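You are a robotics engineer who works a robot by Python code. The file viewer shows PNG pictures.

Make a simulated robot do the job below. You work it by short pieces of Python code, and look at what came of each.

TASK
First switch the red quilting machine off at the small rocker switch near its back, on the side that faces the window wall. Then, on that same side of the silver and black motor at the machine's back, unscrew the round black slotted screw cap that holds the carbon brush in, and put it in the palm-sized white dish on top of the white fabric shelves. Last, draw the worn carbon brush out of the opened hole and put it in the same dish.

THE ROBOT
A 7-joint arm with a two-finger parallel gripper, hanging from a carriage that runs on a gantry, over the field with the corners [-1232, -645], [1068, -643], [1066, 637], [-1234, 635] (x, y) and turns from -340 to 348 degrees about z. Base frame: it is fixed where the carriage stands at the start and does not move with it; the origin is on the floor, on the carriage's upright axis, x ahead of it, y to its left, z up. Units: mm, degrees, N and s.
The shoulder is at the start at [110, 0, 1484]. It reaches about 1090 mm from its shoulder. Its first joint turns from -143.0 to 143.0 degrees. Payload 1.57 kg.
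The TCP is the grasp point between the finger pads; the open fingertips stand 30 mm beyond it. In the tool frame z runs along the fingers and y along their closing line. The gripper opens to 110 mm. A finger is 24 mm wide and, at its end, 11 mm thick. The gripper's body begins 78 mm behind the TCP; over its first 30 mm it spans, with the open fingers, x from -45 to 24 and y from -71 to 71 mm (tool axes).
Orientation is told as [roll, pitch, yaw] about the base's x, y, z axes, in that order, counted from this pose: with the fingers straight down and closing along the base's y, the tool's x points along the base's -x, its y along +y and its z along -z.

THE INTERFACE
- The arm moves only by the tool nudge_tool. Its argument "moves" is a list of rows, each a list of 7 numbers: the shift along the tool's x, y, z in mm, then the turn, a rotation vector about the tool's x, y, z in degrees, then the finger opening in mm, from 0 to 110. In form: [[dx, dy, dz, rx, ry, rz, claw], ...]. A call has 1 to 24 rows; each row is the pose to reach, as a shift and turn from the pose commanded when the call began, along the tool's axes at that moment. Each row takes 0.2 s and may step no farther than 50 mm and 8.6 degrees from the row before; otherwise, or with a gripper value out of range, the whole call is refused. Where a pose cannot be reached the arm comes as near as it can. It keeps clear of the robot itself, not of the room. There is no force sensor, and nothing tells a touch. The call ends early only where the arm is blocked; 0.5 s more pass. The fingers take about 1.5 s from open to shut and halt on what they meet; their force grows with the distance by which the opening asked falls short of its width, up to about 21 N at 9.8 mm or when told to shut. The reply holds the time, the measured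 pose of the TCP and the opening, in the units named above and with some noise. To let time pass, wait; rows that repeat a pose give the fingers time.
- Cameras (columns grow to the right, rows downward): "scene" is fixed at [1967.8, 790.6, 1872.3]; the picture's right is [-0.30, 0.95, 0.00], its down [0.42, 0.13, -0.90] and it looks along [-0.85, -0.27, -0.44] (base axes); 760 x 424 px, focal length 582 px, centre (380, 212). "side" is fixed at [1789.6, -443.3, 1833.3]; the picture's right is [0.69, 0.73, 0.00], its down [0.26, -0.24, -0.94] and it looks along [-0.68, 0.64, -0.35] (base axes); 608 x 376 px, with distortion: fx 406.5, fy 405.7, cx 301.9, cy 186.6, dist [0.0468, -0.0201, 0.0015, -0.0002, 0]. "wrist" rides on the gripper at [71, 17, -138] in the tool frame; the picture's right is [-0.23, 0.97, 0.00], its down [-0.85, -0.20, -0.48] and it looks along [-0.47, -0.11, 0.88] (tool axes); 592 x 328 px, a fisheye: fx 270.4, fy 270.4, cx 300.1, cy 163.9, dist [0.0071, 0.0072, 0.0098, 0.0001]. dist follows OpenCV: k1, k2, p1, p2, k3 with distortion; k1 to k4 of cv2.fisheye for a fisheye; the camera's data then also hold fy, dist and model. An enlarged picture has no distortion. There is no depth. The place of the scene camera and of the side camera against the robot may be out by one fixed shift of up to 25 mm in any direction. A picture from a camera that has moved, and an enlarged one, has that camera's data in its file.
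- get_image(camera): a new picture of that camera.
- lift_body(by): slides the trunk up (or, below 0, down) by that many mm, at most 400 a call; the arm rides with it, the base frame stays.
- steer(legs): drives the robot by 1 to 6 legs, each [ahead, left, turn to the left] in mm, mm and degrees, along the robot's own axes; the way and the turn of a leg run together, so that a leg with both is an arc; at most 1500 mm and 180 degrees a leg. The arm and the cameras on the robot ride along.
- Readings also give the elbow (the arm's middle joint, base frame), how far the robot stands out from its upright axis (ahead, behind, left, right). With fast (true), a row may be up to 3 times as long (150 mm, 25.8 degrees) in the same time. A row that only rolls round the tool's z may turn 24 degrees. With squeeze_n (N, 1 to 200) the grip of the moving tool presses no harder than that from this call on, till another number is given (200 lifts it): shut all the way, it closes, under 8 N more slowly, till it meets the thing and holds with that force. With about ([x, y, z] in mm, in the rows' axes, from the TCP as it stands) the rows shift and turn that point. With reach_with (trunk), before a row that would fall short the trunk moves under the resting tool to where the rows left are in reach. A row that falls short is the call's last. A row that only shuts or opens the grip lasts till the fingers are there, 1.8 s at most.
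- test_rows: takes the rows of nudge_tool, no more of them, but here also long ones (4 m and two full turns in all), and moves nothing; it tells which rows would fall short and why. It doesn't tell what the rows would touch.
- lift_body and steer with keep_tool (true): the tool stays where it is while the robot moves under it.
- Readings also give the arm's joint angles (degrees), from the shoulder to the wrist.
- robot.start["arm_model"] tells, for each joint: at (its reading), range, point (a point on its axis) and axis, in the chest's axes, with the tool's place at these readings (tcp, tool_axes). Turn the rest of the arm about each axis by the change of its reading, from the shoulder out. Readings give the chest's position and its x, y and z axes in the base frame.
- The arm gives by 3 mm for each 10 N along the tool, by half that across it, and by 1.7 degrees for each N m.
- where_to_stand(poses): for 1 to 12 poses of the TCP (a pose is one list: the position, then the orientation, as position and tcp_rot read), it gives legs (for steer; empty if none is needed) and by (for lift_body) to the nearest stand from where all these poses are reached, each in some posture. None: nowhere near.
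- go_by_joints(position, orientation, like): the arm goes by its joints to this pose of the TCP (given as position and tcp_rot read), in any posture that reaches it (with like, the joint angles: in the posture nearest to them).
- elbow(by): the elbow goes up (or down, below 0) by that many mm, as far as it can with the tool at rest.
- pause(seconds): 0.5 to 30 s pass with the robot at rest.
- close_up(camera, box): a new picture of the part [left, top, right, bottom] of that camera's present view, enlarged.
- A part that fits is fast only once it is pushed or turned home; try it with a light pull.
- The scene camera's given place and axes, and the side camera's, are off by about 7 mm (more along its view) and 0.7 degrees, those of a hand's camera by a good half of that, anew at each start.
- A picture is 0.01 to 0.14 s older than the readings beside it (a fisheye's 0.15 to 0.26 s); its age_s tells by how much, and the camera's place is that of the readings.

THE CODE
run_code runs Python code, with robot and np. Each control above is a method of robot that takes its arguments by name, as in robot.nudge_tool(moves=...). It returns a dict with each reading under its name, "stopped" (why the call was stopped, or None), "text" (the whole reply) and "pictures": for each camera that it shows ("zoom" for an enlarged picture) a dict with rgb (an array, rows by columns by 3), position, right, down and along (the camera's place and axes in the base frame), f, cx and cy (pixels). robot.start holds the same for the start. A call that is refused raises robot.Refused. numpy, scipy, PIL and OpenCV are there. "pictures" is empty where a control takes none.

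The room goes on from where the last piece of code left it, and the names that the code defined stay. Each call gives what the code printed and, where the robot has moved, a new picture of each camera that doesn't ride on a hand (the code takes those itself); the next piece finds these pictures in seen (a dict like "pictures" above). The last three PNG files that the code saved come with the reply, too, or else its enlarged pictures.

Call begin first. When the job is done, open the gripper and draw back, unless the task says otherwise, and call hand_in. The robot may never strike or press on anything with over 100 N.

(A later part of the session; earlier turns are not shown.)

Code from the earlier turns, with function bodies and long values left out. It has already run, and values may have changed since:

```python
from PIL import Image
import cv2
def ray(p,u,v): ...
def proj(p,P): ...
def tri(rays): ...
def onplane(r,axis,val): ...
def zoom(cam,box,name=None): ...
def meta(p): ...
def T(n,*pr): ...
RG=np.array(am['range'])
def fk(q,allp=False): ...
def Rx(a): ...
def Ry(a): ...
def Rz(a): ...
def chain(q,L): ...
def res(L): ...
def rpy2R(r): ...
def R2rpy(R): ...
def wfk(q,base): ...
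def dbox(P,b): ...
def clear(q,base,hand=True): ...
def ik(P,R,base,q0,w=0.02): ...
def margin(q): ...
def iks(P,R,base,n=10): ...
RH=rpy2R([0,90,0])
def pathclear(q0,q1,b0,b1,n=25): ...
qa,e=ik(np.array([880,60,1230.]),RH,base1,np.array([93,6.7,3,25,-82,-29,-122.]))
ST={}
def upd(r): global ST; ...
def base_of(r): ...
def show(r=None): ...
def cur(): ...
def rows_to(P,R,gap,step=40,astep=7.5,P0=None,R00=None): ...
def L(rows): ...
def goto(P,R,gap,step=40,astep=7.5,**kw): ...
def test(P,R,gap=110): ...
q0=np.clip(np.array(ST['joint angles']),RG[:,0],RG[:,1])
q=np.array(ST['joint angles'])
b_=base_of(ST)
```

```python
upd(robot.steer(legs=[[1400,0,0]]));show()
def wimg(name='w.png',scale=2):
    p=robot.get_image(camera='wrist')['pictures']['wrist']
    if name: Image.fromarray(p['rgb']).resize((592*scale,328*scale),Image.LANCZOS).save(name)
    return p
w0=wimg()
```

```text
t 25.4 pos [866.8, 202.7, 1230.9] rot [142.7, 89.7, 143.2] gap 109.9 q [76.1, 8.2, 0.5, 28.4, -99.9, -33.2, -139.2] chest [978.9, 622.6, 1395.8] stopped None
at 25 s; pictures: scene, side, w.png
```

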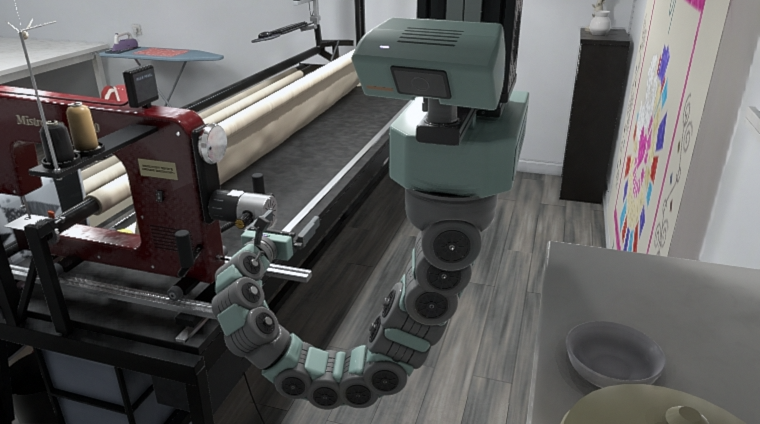

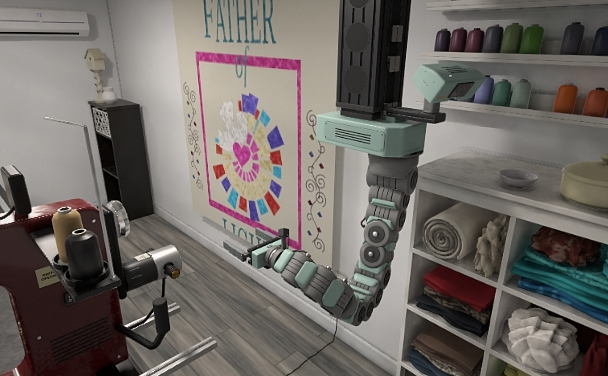

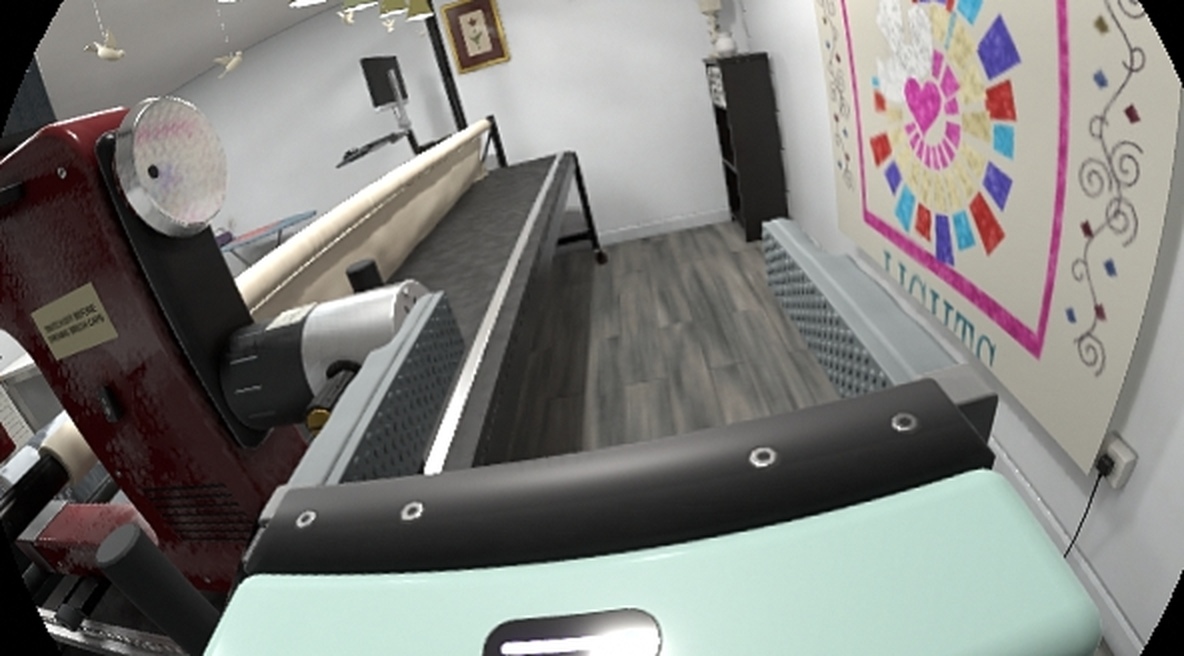

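```python
upd(robot.steer(legs=[[20,-190,0]]));show()
print(clear(np.array(ST['joint angles']),base_of(ST)))
w1=wimg()
uv=proj(w1,[753,11,1146]);print(uv)
def wz(P,half=50,name='wz.png'):
    p=robot.get_image(camera='wrist')['pictures']['wrist'];u,v=proj(p,P)
    hw=half;hh=half*328/592
    u=np.clip(u,hw,592-hw);v=np.clip(v,hh,328-hh)
    return zoom('wrist',[int(u-hw),int(v-hh),int(u+hw),int(v+hh)],name)
c1=wz([740,11,1146],70);print(meta(c1))
```

```text
t 27.1 pos [889.1, 15.3, 1230.4] rot [141.7, 89.7, 142.3] gap 109.9 q [76.1, 8.2, 0.5, 28.4, -99.9, -33.2, -139.2] chest [1001.3, 437.0, 1396.3] stopped None
(82, 'handle')
[314.77 169.77]
{'position': array([1028.4,   32. , 1302.3]), 'right': array([-0.01,  0.97, -0.22]), 'down': array([ 0.48, -0.19, -0.86]), 'along': array([-0.88, -0.12, -0.46]), 'f': 1107.1, 'cx': 234.7, 'cy': 295.3, 'age_s': 0.211}
at 27 s; pictures: scene, side, w.png, wz.png
```

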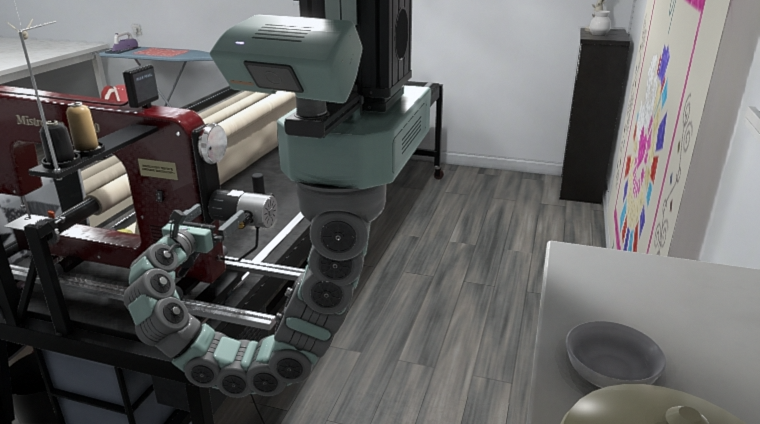

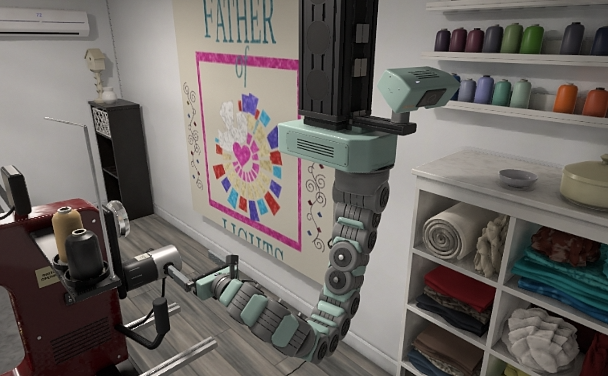

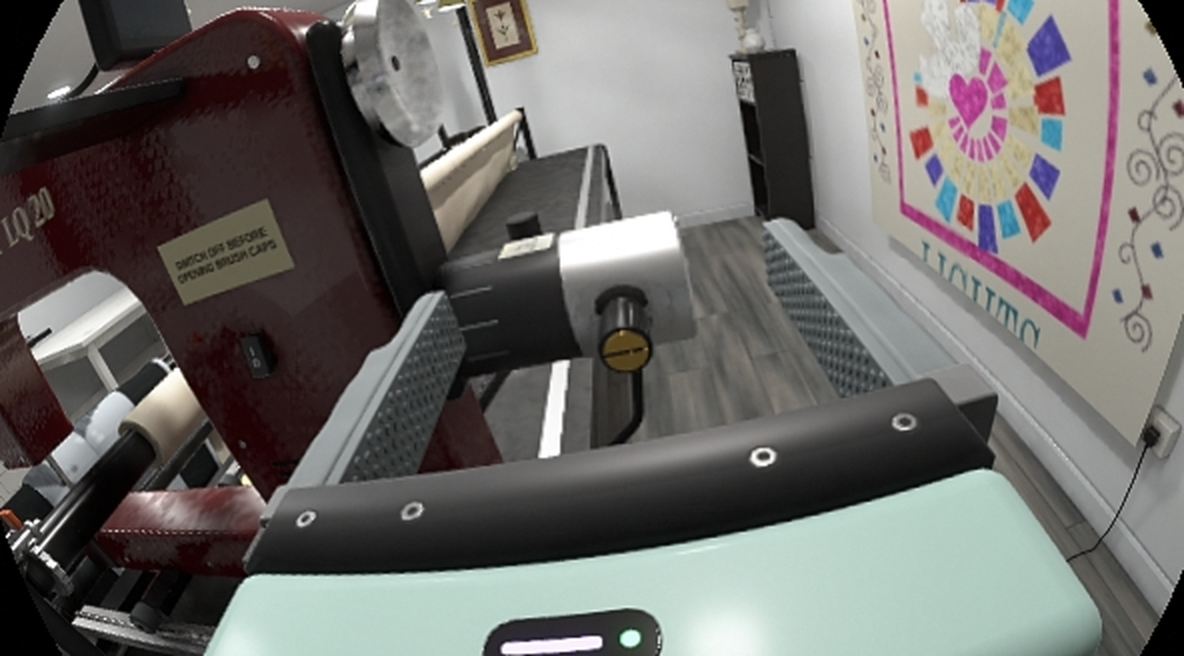

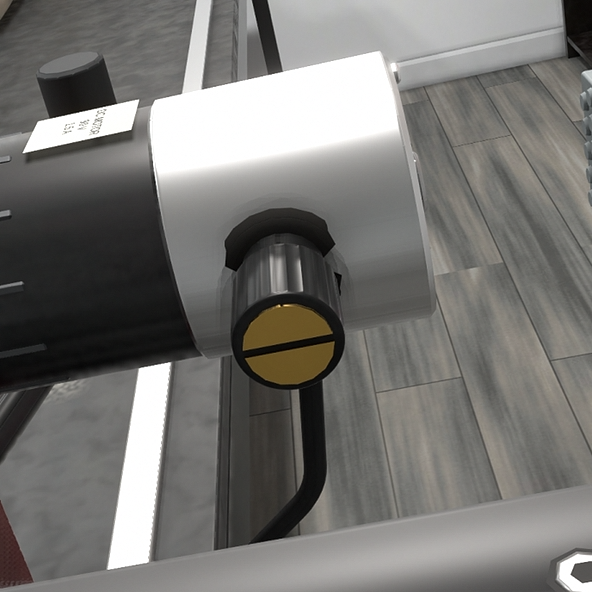

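```python
goto([900,0,1220],RH,0)
upd(robot.steer(legs=[[0,-90,0]]));show()
w2=wimg(None); k1=wz([715,-262,1170],45,'k1.png')
q,e=ik(np.array([860,-262,1200.]),RH,base_of(ST),np.array(ST['joint angles']));print(q,e,clear(q,base_of(ST)))
goto([900,-180,1220],RH,0)
goto([860,-262,1200],RH,0)
w3=wimg(); k2=wz([715,-262,1170],45,'k2.png')
```

```text
t 28.2 pos [901.6, -1.6, 1218.5] rot [-81.8, 89.8, -82.0] gap 39.4 q [74.9, 8.8, 0.8, 26.9, -99.8, -34.0, -135.0] chest [1001.3, 436.5, 1396.3] stopped None
t 29.6 pos [903.1, -89.6, 1219.3] rot [-79.2, 89.7, -79.1] gap 0.0 q [74.9, 8.8, 0.8, 26.9, -99.7, -34.0, -135.0] chest [1003.2, 346.5, 1396.7] stopped None
[  83.1    18.      0.65   13.28  -91.26  -32.21 -107.24] 0.00188463244348359 (74, 'tray')
t 30.5 pos [899.6, -181.8, 1218.6] rot [-134.9, 89.8, -135.3] gap 0.0 q [76.6, 13.6, 1.7, 20.4, -94.7, -34.0, -123.0] chest [1003.2, 346.1, 1396.7] stopped None
t 31.6 pos [859.5, -260.1, 1202.2] rot [70.4, 89.8, 70.1] gap 0.0 q [80.2, 18.0, 2.8, 13.3, -88.7, -32.3, -107.8] chest [1003.2, 346.2, 1396.7] stopped None
at 32 s; pictures: scene, side, k1.png, w.png, k2.png
```

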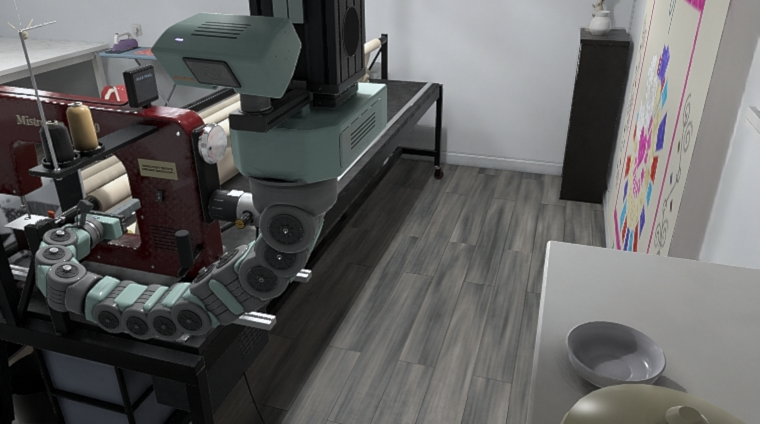

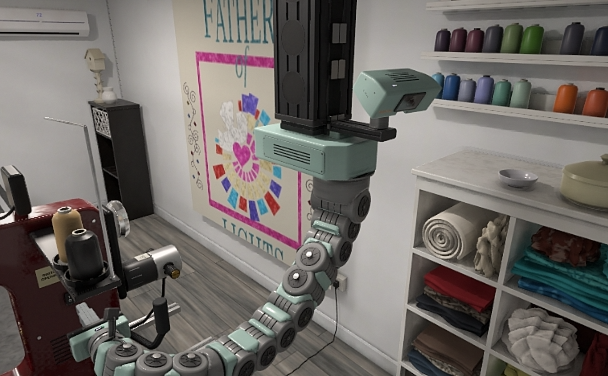

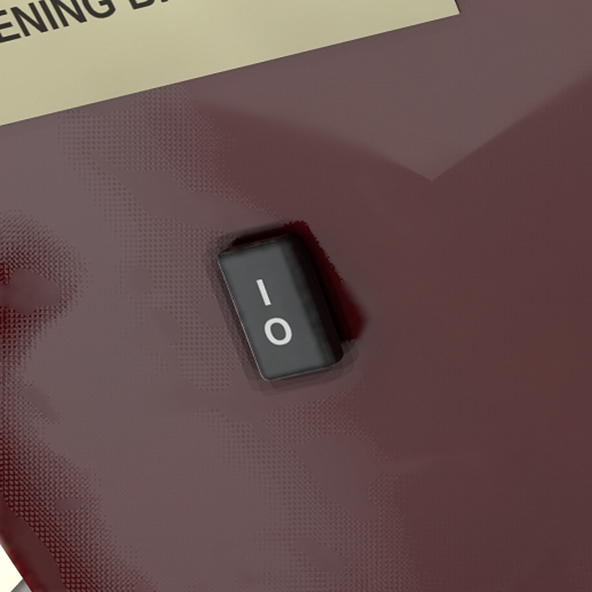

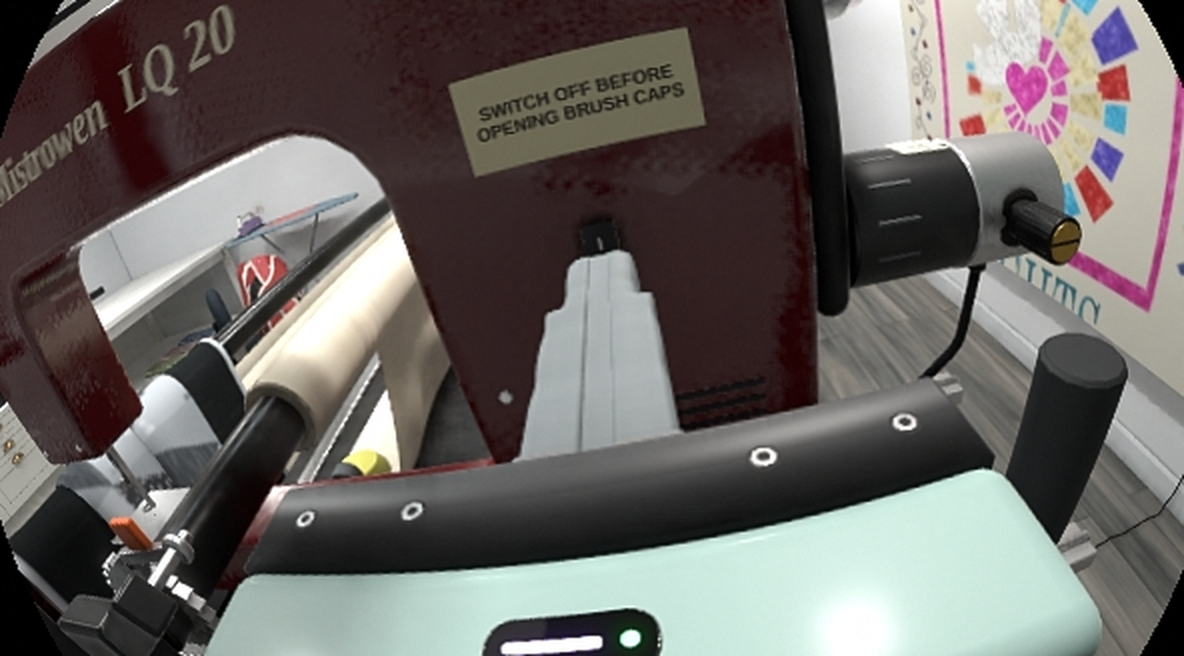

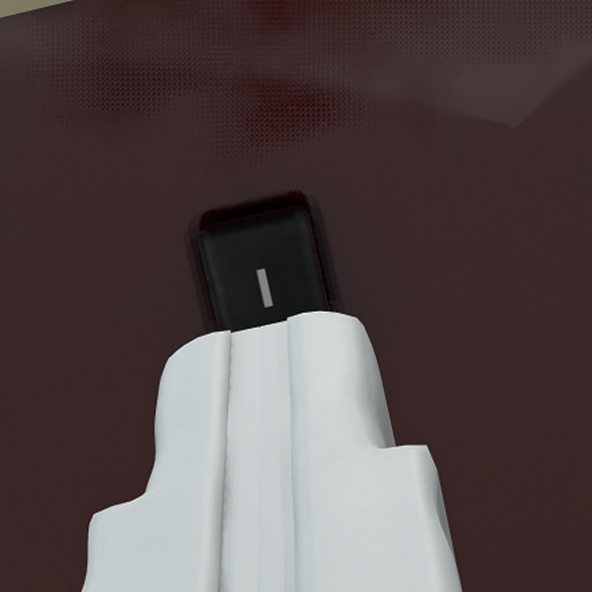

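```python
goto([800,-300,1160],RH,0)
k3=wz([715,-262,1170],40,'k3.png')
goto([800,-235,1160],RH,0)
k4=wz([715,-262,1170],40,'k4.png')
sw0=zoom('scene',[135,175,185,215],'s1.png')
```

```text
t 32.6 pos [801.2, -300.1, 1159.4] rot [-133.7, 89.8, -133.1] gap 0.0 q [87.2, 21.3, 1.9, 6.4, -88.5, -29.9, -89.5] chest [1003.7, 347.0, 1398.0] stopped None
t 33.4 pos [799.9, -232.8, 1158.4] rot [-3.1, 89.4, -2.8] gap 0.0 q [85.5, 15.3, 3.4, 15.3, -84.9, -30.5, -107.0] chest [1003.7, 346.8, 1397.9] stopped None
at 33 s; pictures: scene, side, k3.png, k4.png, s1.png
```

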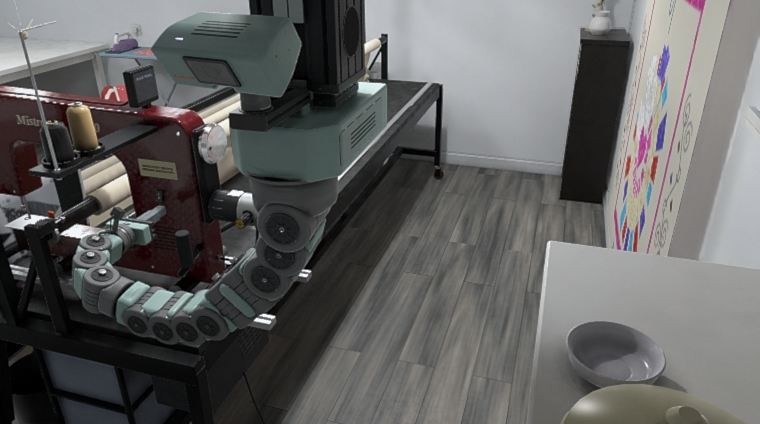

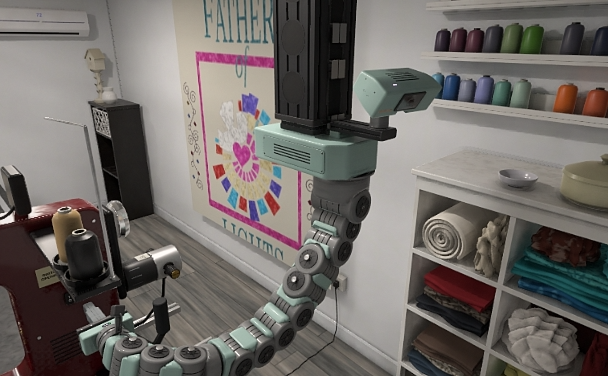

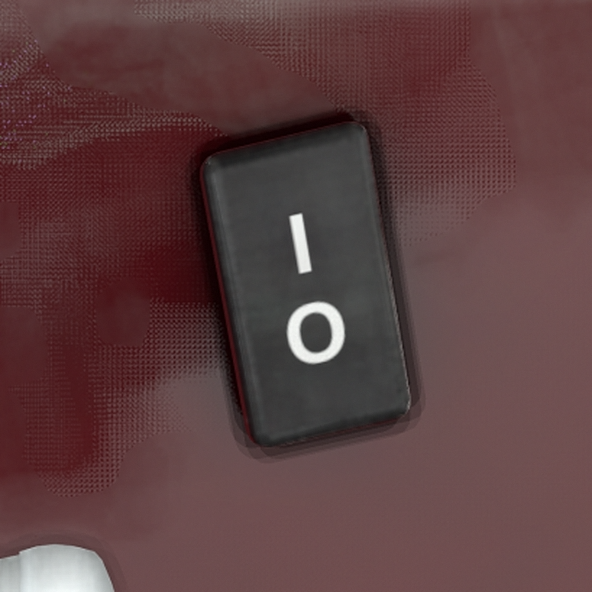

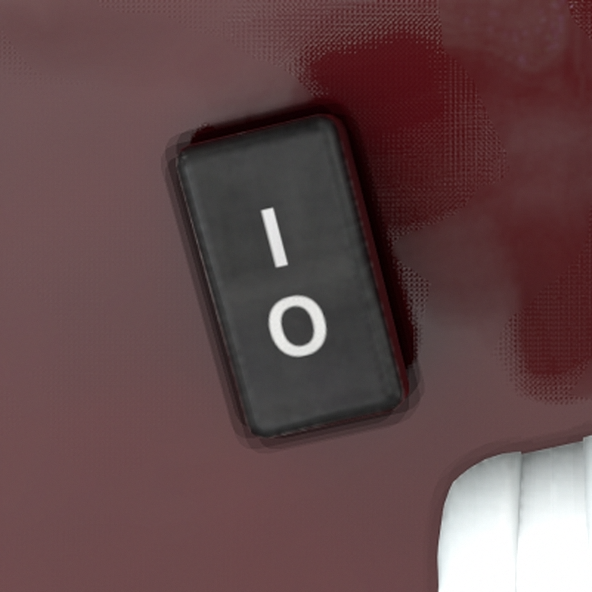

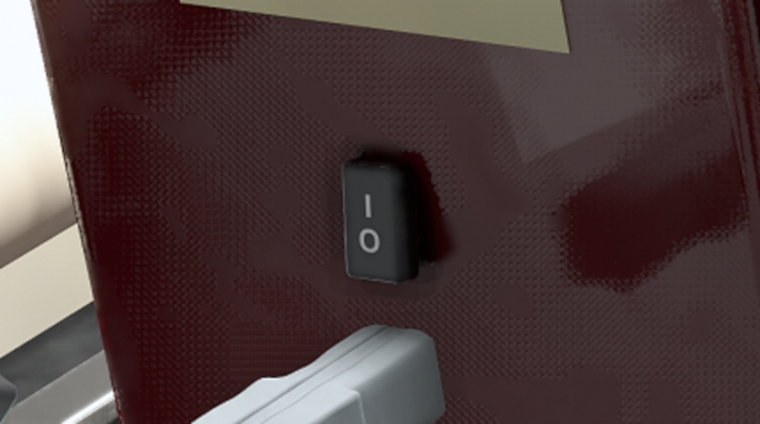

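```python
O_=T('O',(k1,278,331),(k3,316,333),(k4,297,326))
I_=T('I',(k1,263,292),(k2,264,288),(k3,301,243),(k4,274,237))
T('Itop',(k1,260,280),(k2,261,269),(k3,296,214),(k4,267,209))
T('BL',(k1,263,377),(k3,254,444),(k4,251,436))
T('BR',(k1,330,366),(k3,408,412),(k4,398,404))
T('TL',(k1,219,253),(k3,205,162),(k4,180,153))
T('TR',(k1,285,238),(k3,364,124),(k4,331,117))
print(k1['position'],k2['position'],k3['position'],k4['position'])
# finger tips in tool frame from k2
P2=np.array([859.5,-260.1,1202.2]);R2=rpy2R([70.4,89.8,70.1])
for uv in [(228,331),(288,318),(165,362),(362,322)]:
    o,d=ray(k2,*uv);o=R2.T@(o-P2);d=R2.T@d
    print(uv,o,o+d*(30-o[2])/d[2])
```

```text
O [ 737.91 -260.47 1174.06] [0.92, 1.42, 1.47]
I [ 734.72 -262.06 1182.54] [1.0, 3.98, 1.37, 2.95]
Itop [ 733.72 -261.98 1185.36] [0.83, 3.87, 1.31, 2.87]
BL [ 738.35 -269.11 1163.48] [1.13, 1.39, 1.36]
BR [ 739.14 -251.98 1163.35] [0.81, 1.33, 1.52]
TL [ 731.33 -268.63 1193.3 ] [1.05, 1.61, 1.62]
TR [ 732.35 -251.6  1193.48] [1.09, 1.67, 1.63]
[1041.7  -72.1 1291.4] [1000.4 -244.9 1274.1] [ 940.6 -281.1 1230. ] [ 937.7 -216.2 1231.9]
(228, 331) [  71.68   16.17 -140.9 ] [ 8.11 -3.08 30.  ]
(288, 318) [  71.68   16.17 -140.9 ] [ 8.09  3.39 30.  ]
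(165, 362) [  71.68   16.17 -140.9 ] [  6.22 -10.43  30.  ]
(362, 322) [  71.68   16.17 -140.9 ] [ 5.9  10.85 30.  ]
at 33 s; pictures: none, as the robot has not moved
```

```python
goto([795,-260.5,1160],RH,0)
goto([779,-260.5,1160],RH,0,step=8)
upd(robot.pause(seconds=0.5));show()
k5=wz([735,-260,1172],45,'k3.png')
sw0=zoom('scene',[135,175,185,215],'s1.png')
sw1=zoom('side',[55,280,115,320],'s2.png')
```

```text
t 34.1 pos [794.6, -264.0, 1158.3] rot [126.2, 89.6, 125.9] gap 0.0 q [84.6, 18.0, 4.2, 11.2, -85.4, -30.2, -99.4] chest [1003.7, 346.9, 1397.9] stopped None
t 35.1 pos [779.8, -261.2, 1162.2] rot [-95.5, 89.8, -95.7] gap 0.0 q [85.4, 17.8, 4.8, 11.7, -84.0, -29.7, -100.2] chest [1003.7, 346.9, 1397.9] stopped None
t 35.6 pos [779.7, -261.1, 1162.3] rot [-101.5, 89.8, -101.9] gap 0.0 q [85.4, 17.8, 4.8, 11.7, -84.0, -29.7, -100.3] chest [1003.7, 346.9, 1397.9] stopped None
at 36 s; pictures: scene, side, k3.png, s1.png, s2.png
```

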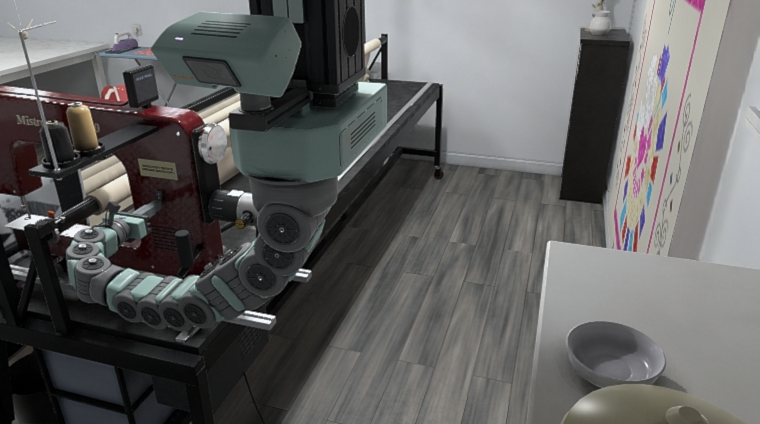

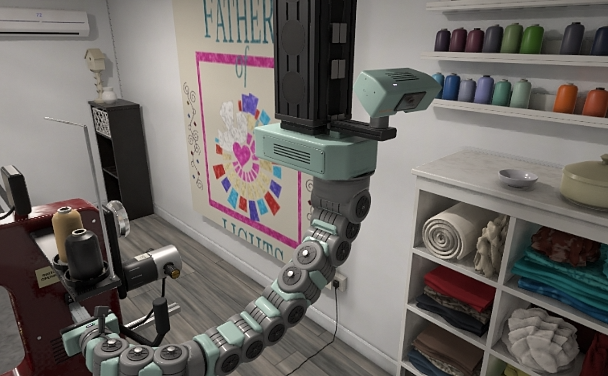

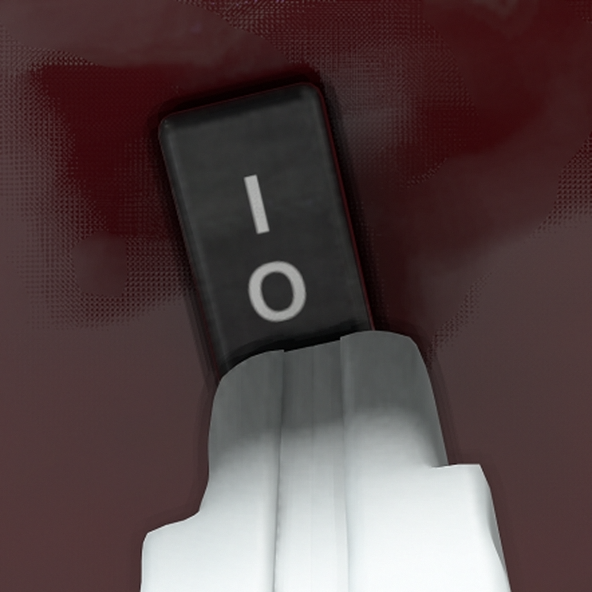

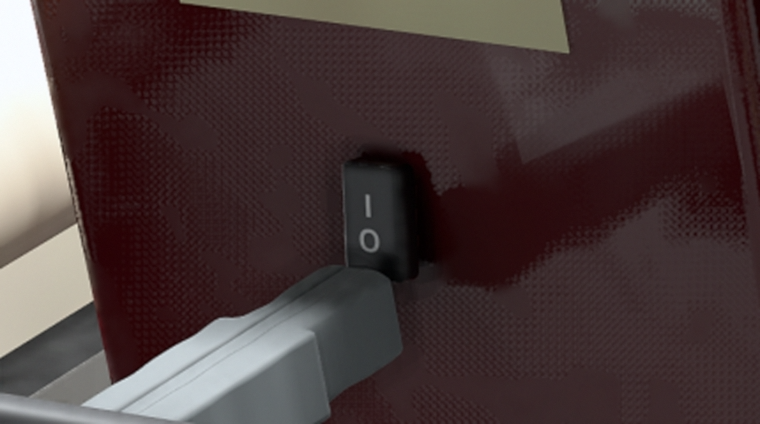

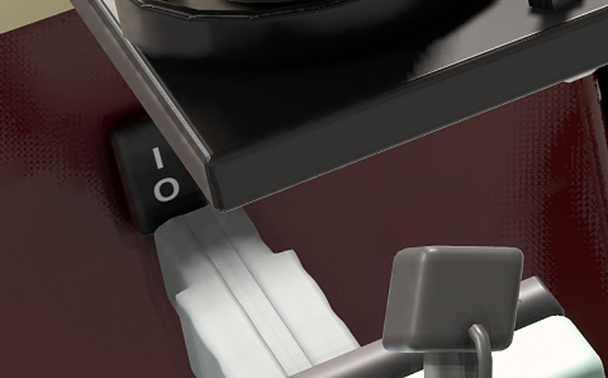

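```python
def rel(dx=0,dy=0,dz=0,gap=0,n=1,rv=(0,0,0),hold=1,**kw):
    rows=[[dx*k/n,dy*k/n,dz*k/n,*(np.array(rv)*k/n),gap] for k in range(1,n+1)]
    rows+= [rows[-1]]*hold
    upd(robot.nudge_tool(moves=L(rows),**kw));show()
def strip(ims,name,h=400):
    ims=[Image.fromarray(i['rgb'] if isinstance(i,dict) else i) for i in ims]
    ims=[i.resize((int(i.width*h/i.height),h),Image.LANCZOS) for i in ims]
    o=Image.new('RGB',(sum(i.width for i in ims),h));x=0
    for i in ims:o.paste(i,(x,0));x+=i.width
    o.save(name)
A=[];B=[]
for dz in (8,3,3):
    rel(dx=-1 if dz==8 else 0,dz=dz,n=3)
    A.append(wz([735,-260,1172],45,None));B.append(zoom('scene',[145,183,175,213])['rgb'][:,150:610])
strip(A,'k3.png');strip(B,'s1.png')
```

```text
t 36.4 pos [770.1, -260.8, 1161.3] rot [-108.6, 89.9, -109.1] gap 0.0 q [85.7, 17.9, 5.1, 11.5, -83.6, -29.4, -99.8] chest [1003.7, 346.9, 1397.9] stopped None
t 37.4 pos [769.1, -260.9, 1162.6] rot [-88.7, 89.8, -89.0] gap 0.0 q [85.9, 17.9, 5.3, 11.5, -83.3, -29.3, -99.9] chest [1003.8, 346.9, 1397.9] stopped None
t 38.3 pos [765.9, -260.8, 1161.9] rot [-118.7, 89.7, -118.9] gap 0.0 q [85.9, 18.0, 5.4, 11.3, -83.3, -29.2, -99.5] chest [1003.8, 346.9, 1397.9] stopped None
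at 38 s; pictures: scene, side, k3.png, s1.png
```

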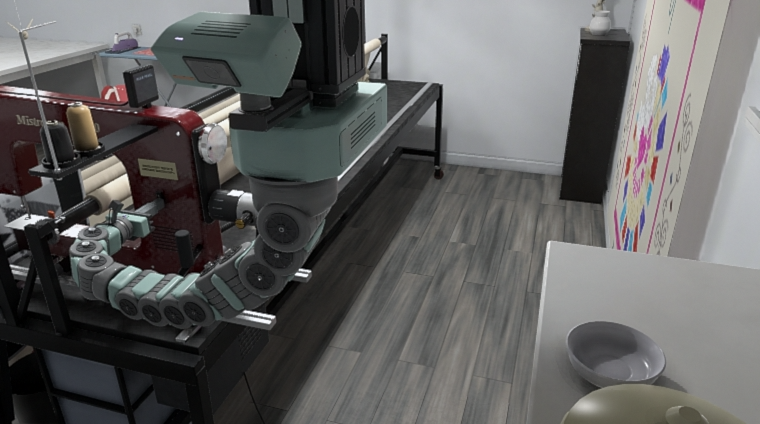

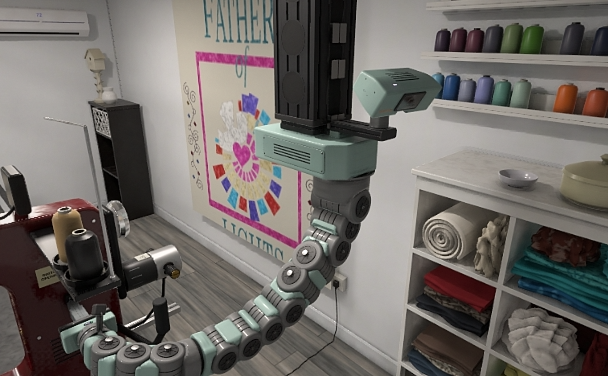

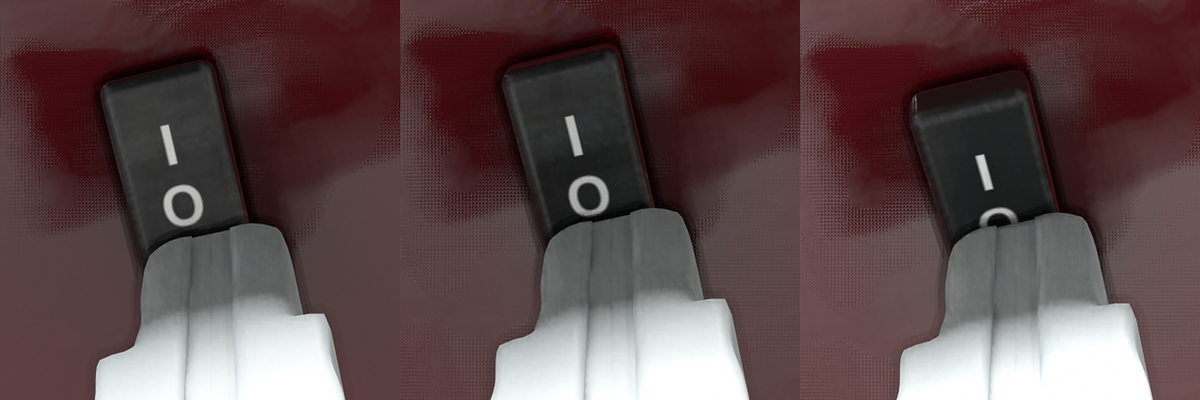

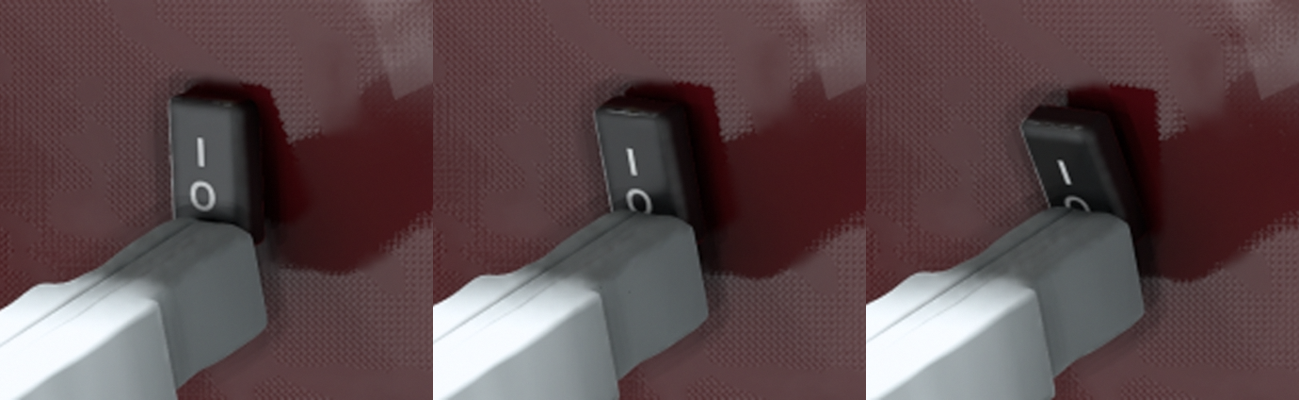

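```python
rel(dz=-40,n=3)
k6=wz([735,-260,1175],45,'k3.png');sw2=zoom('scene',[135,175,185,215],'s1.png')
goto([880,-262,1215],RH,0)
print(zoom('scene',[110,50,180,120],'s2.png')['f'])
```

```text
t 39.5 pos [805.8, -260.7, 1161.2] rot [-105.9, 89.8, -106.2] gap 0.0 q [82.5, 17.6, 4.9, 11.9, -84.3, -30.6, -100.4] chest [1003.7, 346.9, 1397.9] stopped None
t 40.6 pos [883.5, -260.9, 1216.4] rot [-73.3, 89.9, -73.2] gap 0.0 q [75.2, 18.3, 4.9, 13.4, -87.0, -32.9, -108.9] chest [1003.7, 346.9, 1397.9] stopped None
3528.1
at 41 s; pictures: scene, side, k3.png, s1.png, s2.png
```

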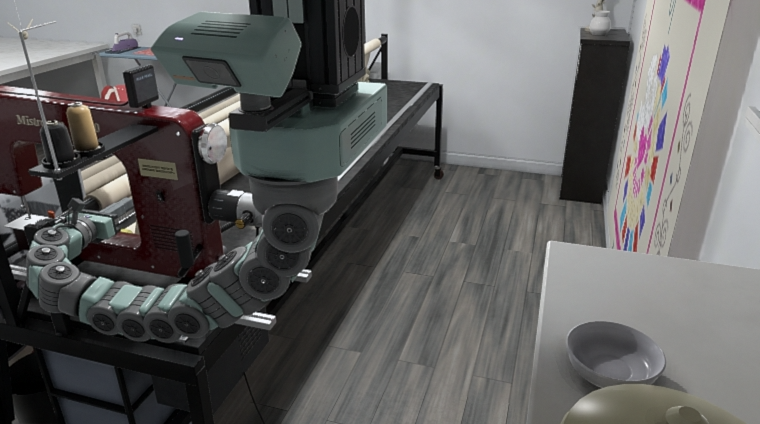

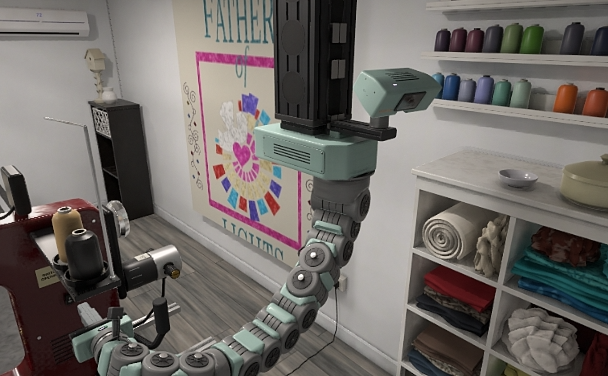

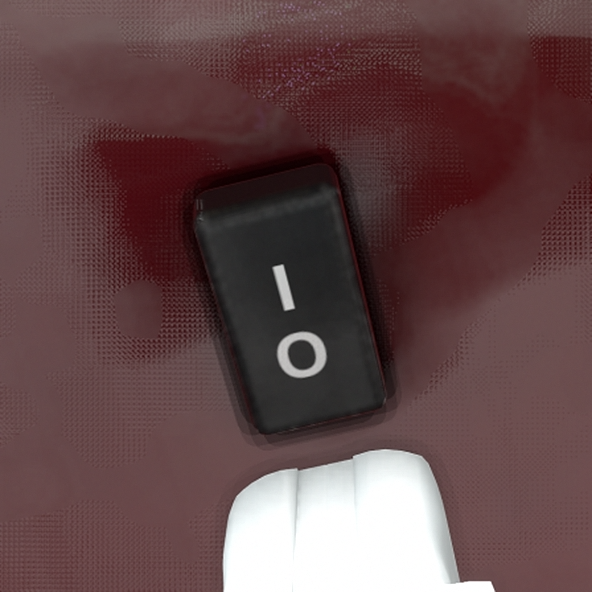

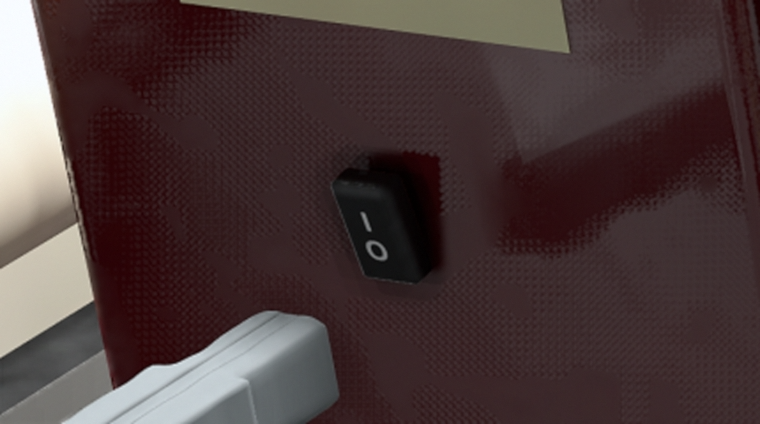

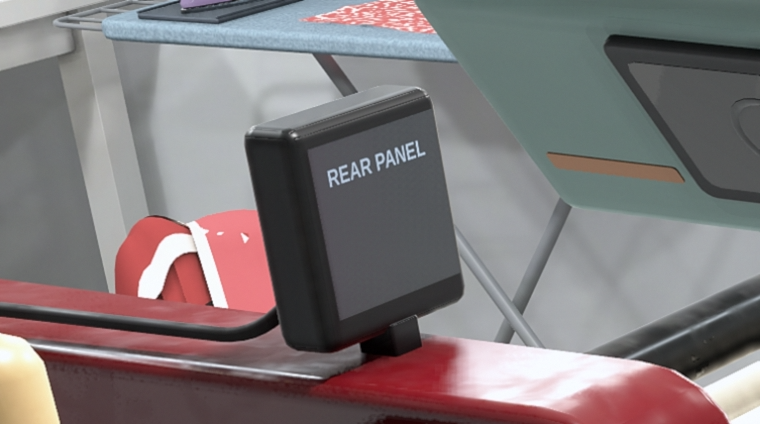

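```python
goto([900,-200,1225],RH,0)
m0=wz([880,-90,1158],70,'k0.png')
goto([910,-90,1225],RH,70)
m1=wz([760,11,1146],45,'k1.png')
upd(robot.steer(legs=[[0,130,0]]));show()
goto([880,70,1180],RH,110)
m2=wz([760,11,1146],45,'k2.png'); w4=wimg(None)
```

```text
t 41.4 pos [899.1, -200.8, 1223.1] rot [-57.6, 89.8, -57.1] gap 0.0 q [72.0, 14.3, 6.3, 19.3, -87.1, -34.4, -121.2] chest [1003.7, 346.9, 1397.9] stopped None
t 42.4 pos [909.5, -91.3, 1225.2] rot [77.1, 89.8, 77.2] gap 48.5 q [74.7, 9.2, -0.2, 26.8, -101.8, -33.8, -136.2] chest [1002.2, 347.9, 1396.2] stopped None
t 44.1 pos [908.0, 42.1, 1226.2] rot [84.9, 89.8, 84.7] gap 70.3 q [74.8, 9.2, -0.2, 26.8, -101.9, -33.8, -136.2] chest [1002.0, 478.6, 1395.1] stopped None
t 44.9 pos [879.9, 68.4, 1178.3] rot [160.3, 89.8, 160.2] gap 110.0 q [77.3, 6.1, 0.2, 28.1, -98.7, -33.4, -131.7] chest [1002.0, 479.1, 1395.1] stopped None
at 45 s; pictures: scene, side, k0.png, k1.png, k2.png
```

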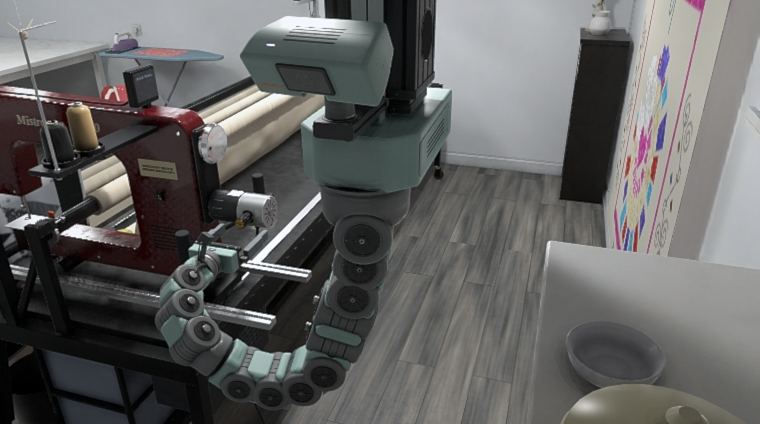

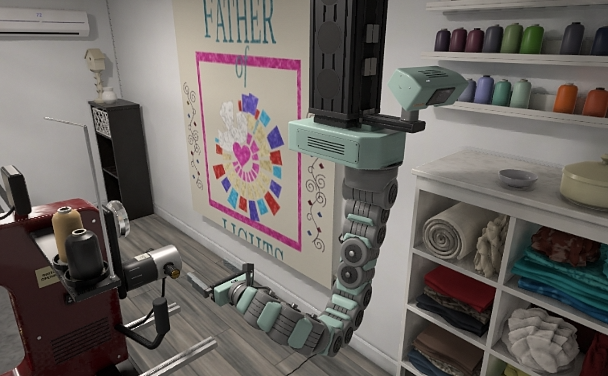

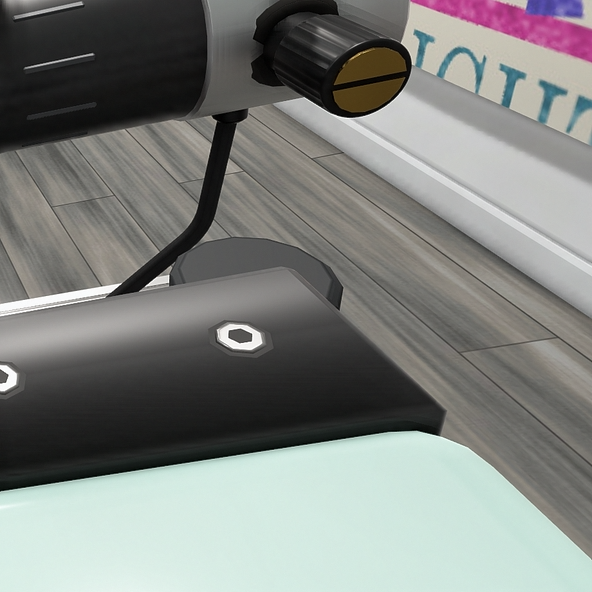

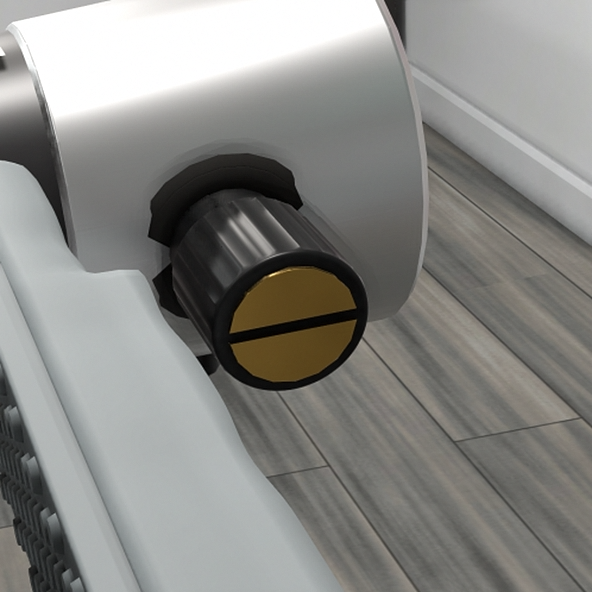

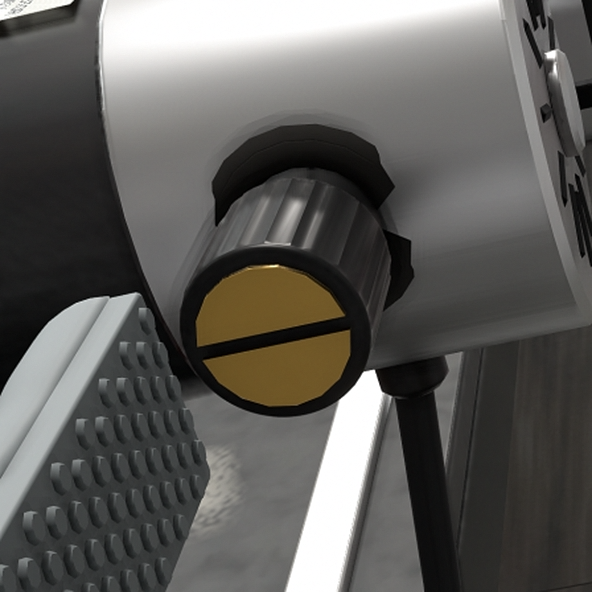

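```python
CAP=T('cap',(c1,288,346),(m0,370,81),(m1,293,327),(m2,273,337))
T('slotL',(c1,243,354),(m0,335,88),(m1,230,337),(m2,197,353))
T('slotR',(c1,334,338),(m0,406,74),(m1,357,314),(m2,350,323))
print(onplane(ray(m2,180,355),0,CAP[0]-2),onplane(ray(m2,371,320),0,CAP[0]-2))
print('cap base top',[onplane(ray(m2,310,168),2,z) for z in (CAP[2]+13,CAP[2]+14,CAP[2]+15)])
H=T('handle',(w3,1082/2,358/2),(w0,118/2,541/2),(m0,255,278))
T('capw',(w3,1066/2,242/2),(w0,318/2,421/2),(w1,626/2,351/2))
print(onplane(ray(w3,1038/2,358/2),2,H[2]),onplane(ray(w3,1127/2,366/2),2,H[2]))
g1=zoom('side',[170,240,280,320],'s1.png');g2=zoom('scene',[160,180,290,300],'s2.png')
```

```text
cap [ 775.57    9.   1149.23] [1.7, 0.66, 0.3, 1.0]
slotL [ 776.1    -3.33 1149.71] [1.73, 0.77, 0.32, 1.25]
slotR [ 775.17   21.49 1148.83] [1.62, 0.64, 0.26, 1.14]
[ 773.57   -7.62 1147.63] [ 773.57   24.15 1146.69]
cap base top [array([ 738.69,   13.52, 1162.23]), array([ 741.85,   14.33, 1163.23]), array([ 745.01,   15.13, 1164.23])]
handle [ 881.12  -91.52 1160.44] [2.73, 1.66, 2.89]
capw [ 769.88    5.77 1148.49] [3.05, 3.32, 3.11]
[ 874.72 -112.3  1160.44] [ 893.    -81.7  1160.44]
at 45 s; pictures: s1.png, s2.png
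```

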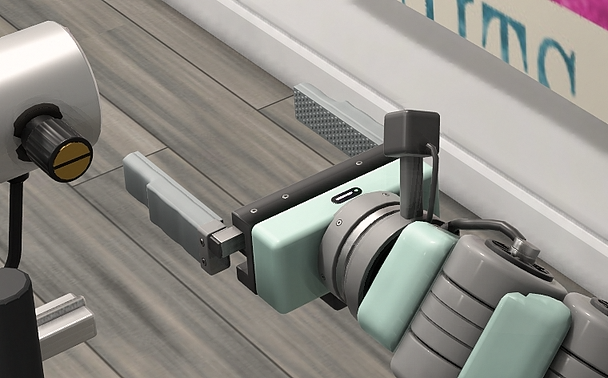

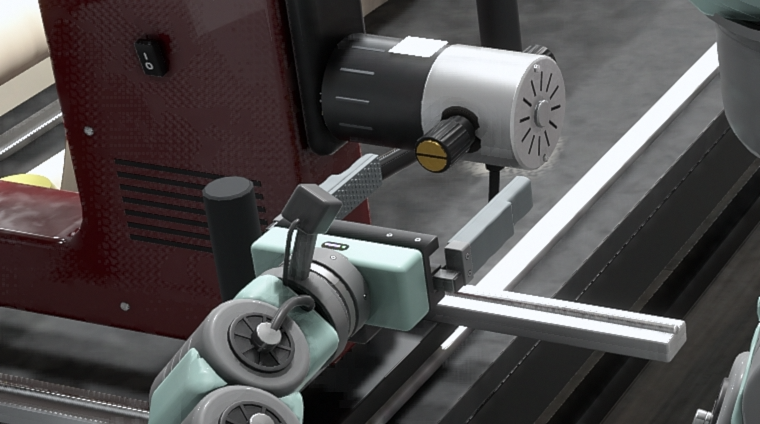

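```python
def RR(roll): return RH@Rz(np.radians(roll))
def roll_by(a,gap,step=20,dz=0,**kw):
    n=int(np.ceil(abs(a)/step))
    rows=[[0,0,dz*k/n,0,0,a*k/n,gap] for k in range(1,n+1)]
    upd(robot.nudge_tool(moves=L(rows+[rows[-1]]),**kw));show()
    if ST['stopped']: print(ST['text'])
goto([880,12,1149],RH,60)
goto([825,9,1149],RH,60,step=20)
V=[]
for a_ in (0,90,90):
    if a_: roll_by(a_,60)
    upd(robot.pause(seconds=.5))
    V.append((wz(CAP,45,None),cur()))
    print(cur()[0],clear(np.array(ST['joint angles']),base_of(ST)))
strip([v[0] for v in V],'k1.png',592)
```

```text
t 46.0 pos [881.4, 11.2, 1148.7] rot [-81.9, 89.8, -81.5] gap 59.8 q [78.2, 8.3, 0.5, 23.8, -95.3, -33.6, -120.7] chest [1001.9, 479.1, 1395.1] stopped None
t 46.9 pos [823.7, 9.3, 1149.7] rot [-71.9, 89.9, -72.2] gap 60.1 q [85.9, 8.4, 0.4, 23.9, -91.8, -31.5, -120.9] chest [1001.9, 479.1, 1395.3] stopped None
[ 824.2    9.5 1149.6] (29, 'handle')
t 49.0 pos [823.3, 11.4, 1150.7] rot [-89.7, 0.0, -90.1] gap 60.1 q [85.2, 8.3, 1.2, 24.2, -90.5, -31.8, -31.7] chest [1001.4, 479.3, 1394.4] stopped None
[ 823.4   11.3 1151. ] (55, 'handle')
t 50.8 pos [823.3, 9.8, 1150.0] rot [112.5, -89.9, 67.1] gap 60.1 q [84.8, 8.4, 1.6, 24.0, -90.1, -32.0, 58.9] chest [1001.3, 478.7, 1395.2] stopped None
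[ 823.3    9.7 1150. ] (28, 'handle')
at 51 s; pictures: scene, side, k1.png
```

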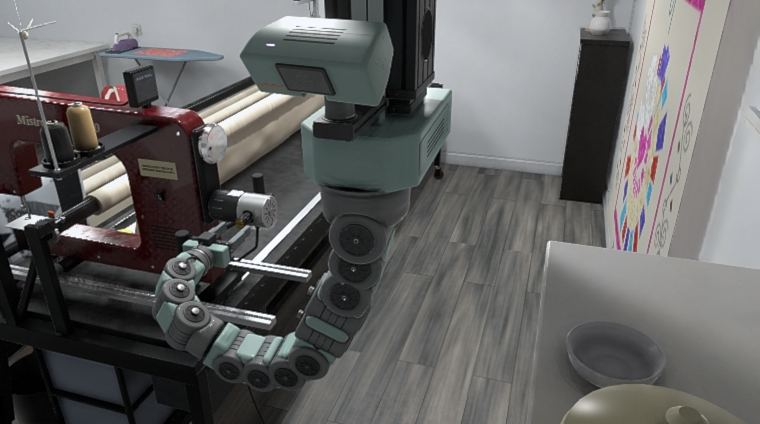

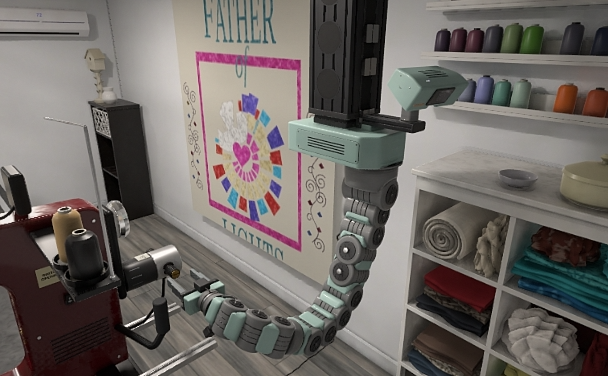

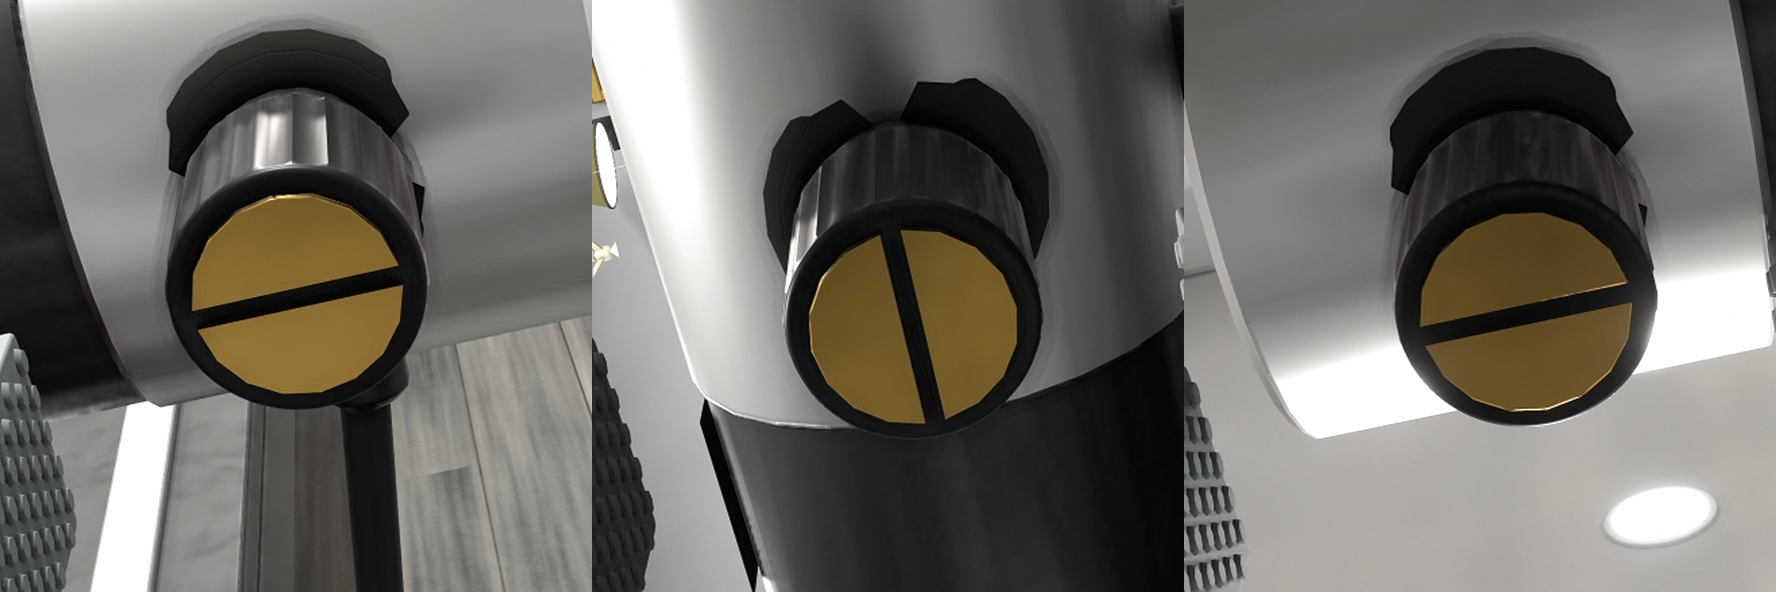

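```python
def brass(p):
    im=p['rgb'].astype(float);m=((im[...,0]-im[...,2]>35)&(im[...,1]-im[...,2]>20)&(im[...,0]>im[...,1])&(im[...,2]<0.55*im[...,0])).astype(np.uint8)
    m=cv2.morphologyEx(m,cv2.MORPH_OPEN,np.ones((3,3)))
    n,lab,st,ce=cv2.connectedComponentsWithStats(m)
    idx=1+np.argsort(-st[1:,4])[:2]
    pts=np.argwhere(np.isin(lab,idx))[:,::-1].astype(np.float32)
    h=cv2.convexHull(pts)[:,0]
    return h,ce[idx]
def capfit(p,x):
    h,ce=brass(p);Q=np.array([onplane(ray(p,u,v),0,x) for u,v in h])[:,1:]
    A=np.c_[2*Q,np.ones(len(Q))];s=np.linalg.lstsq(A,(Q**2).sum(1),rcond=None)[0];r=np.sqrt(s[2]+s[0]**2+s[1]**2)
    c=np.array([onplane(ray(p,u,v),0,x) for u,v in ce]);d=c[0]-c[1]
    return s[:2],r,(np.degrees(np.arctan2(d[2],d[1]))-90)%180
rs=[]
for p,(P,R) in V:
    c,r,a_=capfit(p,775.5);print(c,r,a_,P);o=np.array(p['position']);d=np.r_[775.5,c]-o;rs.append((o,d/np.linalg.norm(d)))
print(tri(rs))
for p in (c1,m1,m2): print(capfit(p,775.5))
```

```text
[   8.54 1150.01] 12.231687270957847 179.6986897528376 [ 824.2    9.5 1149.6]
[   5.12 1147.78] 12.167219107552706 179.91477336159943 [ 823.4   11.3 1151. ]
[   4.33 1151.65] 12.02866492467257 179.9925028396989 [ 823.3    9.7 1150. ]
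(array([ 776.7 ,    6.16, 1149.67]), [2.57, 2.05, 2.4])
(array([   9.4 , 1151.48]), np.float64(12.205515970491847), np.float64(179.46253631544675))
(array([   8.62, 1149.49]), np.float64(12.271777384292713), np.float64(179.9833135092222))
(array([   8.61, 1148.11]), np.float64(12.306668232514264), np.float64(179.4121451088095))
at 51 s; pictures: none, as the robot has not moved
```

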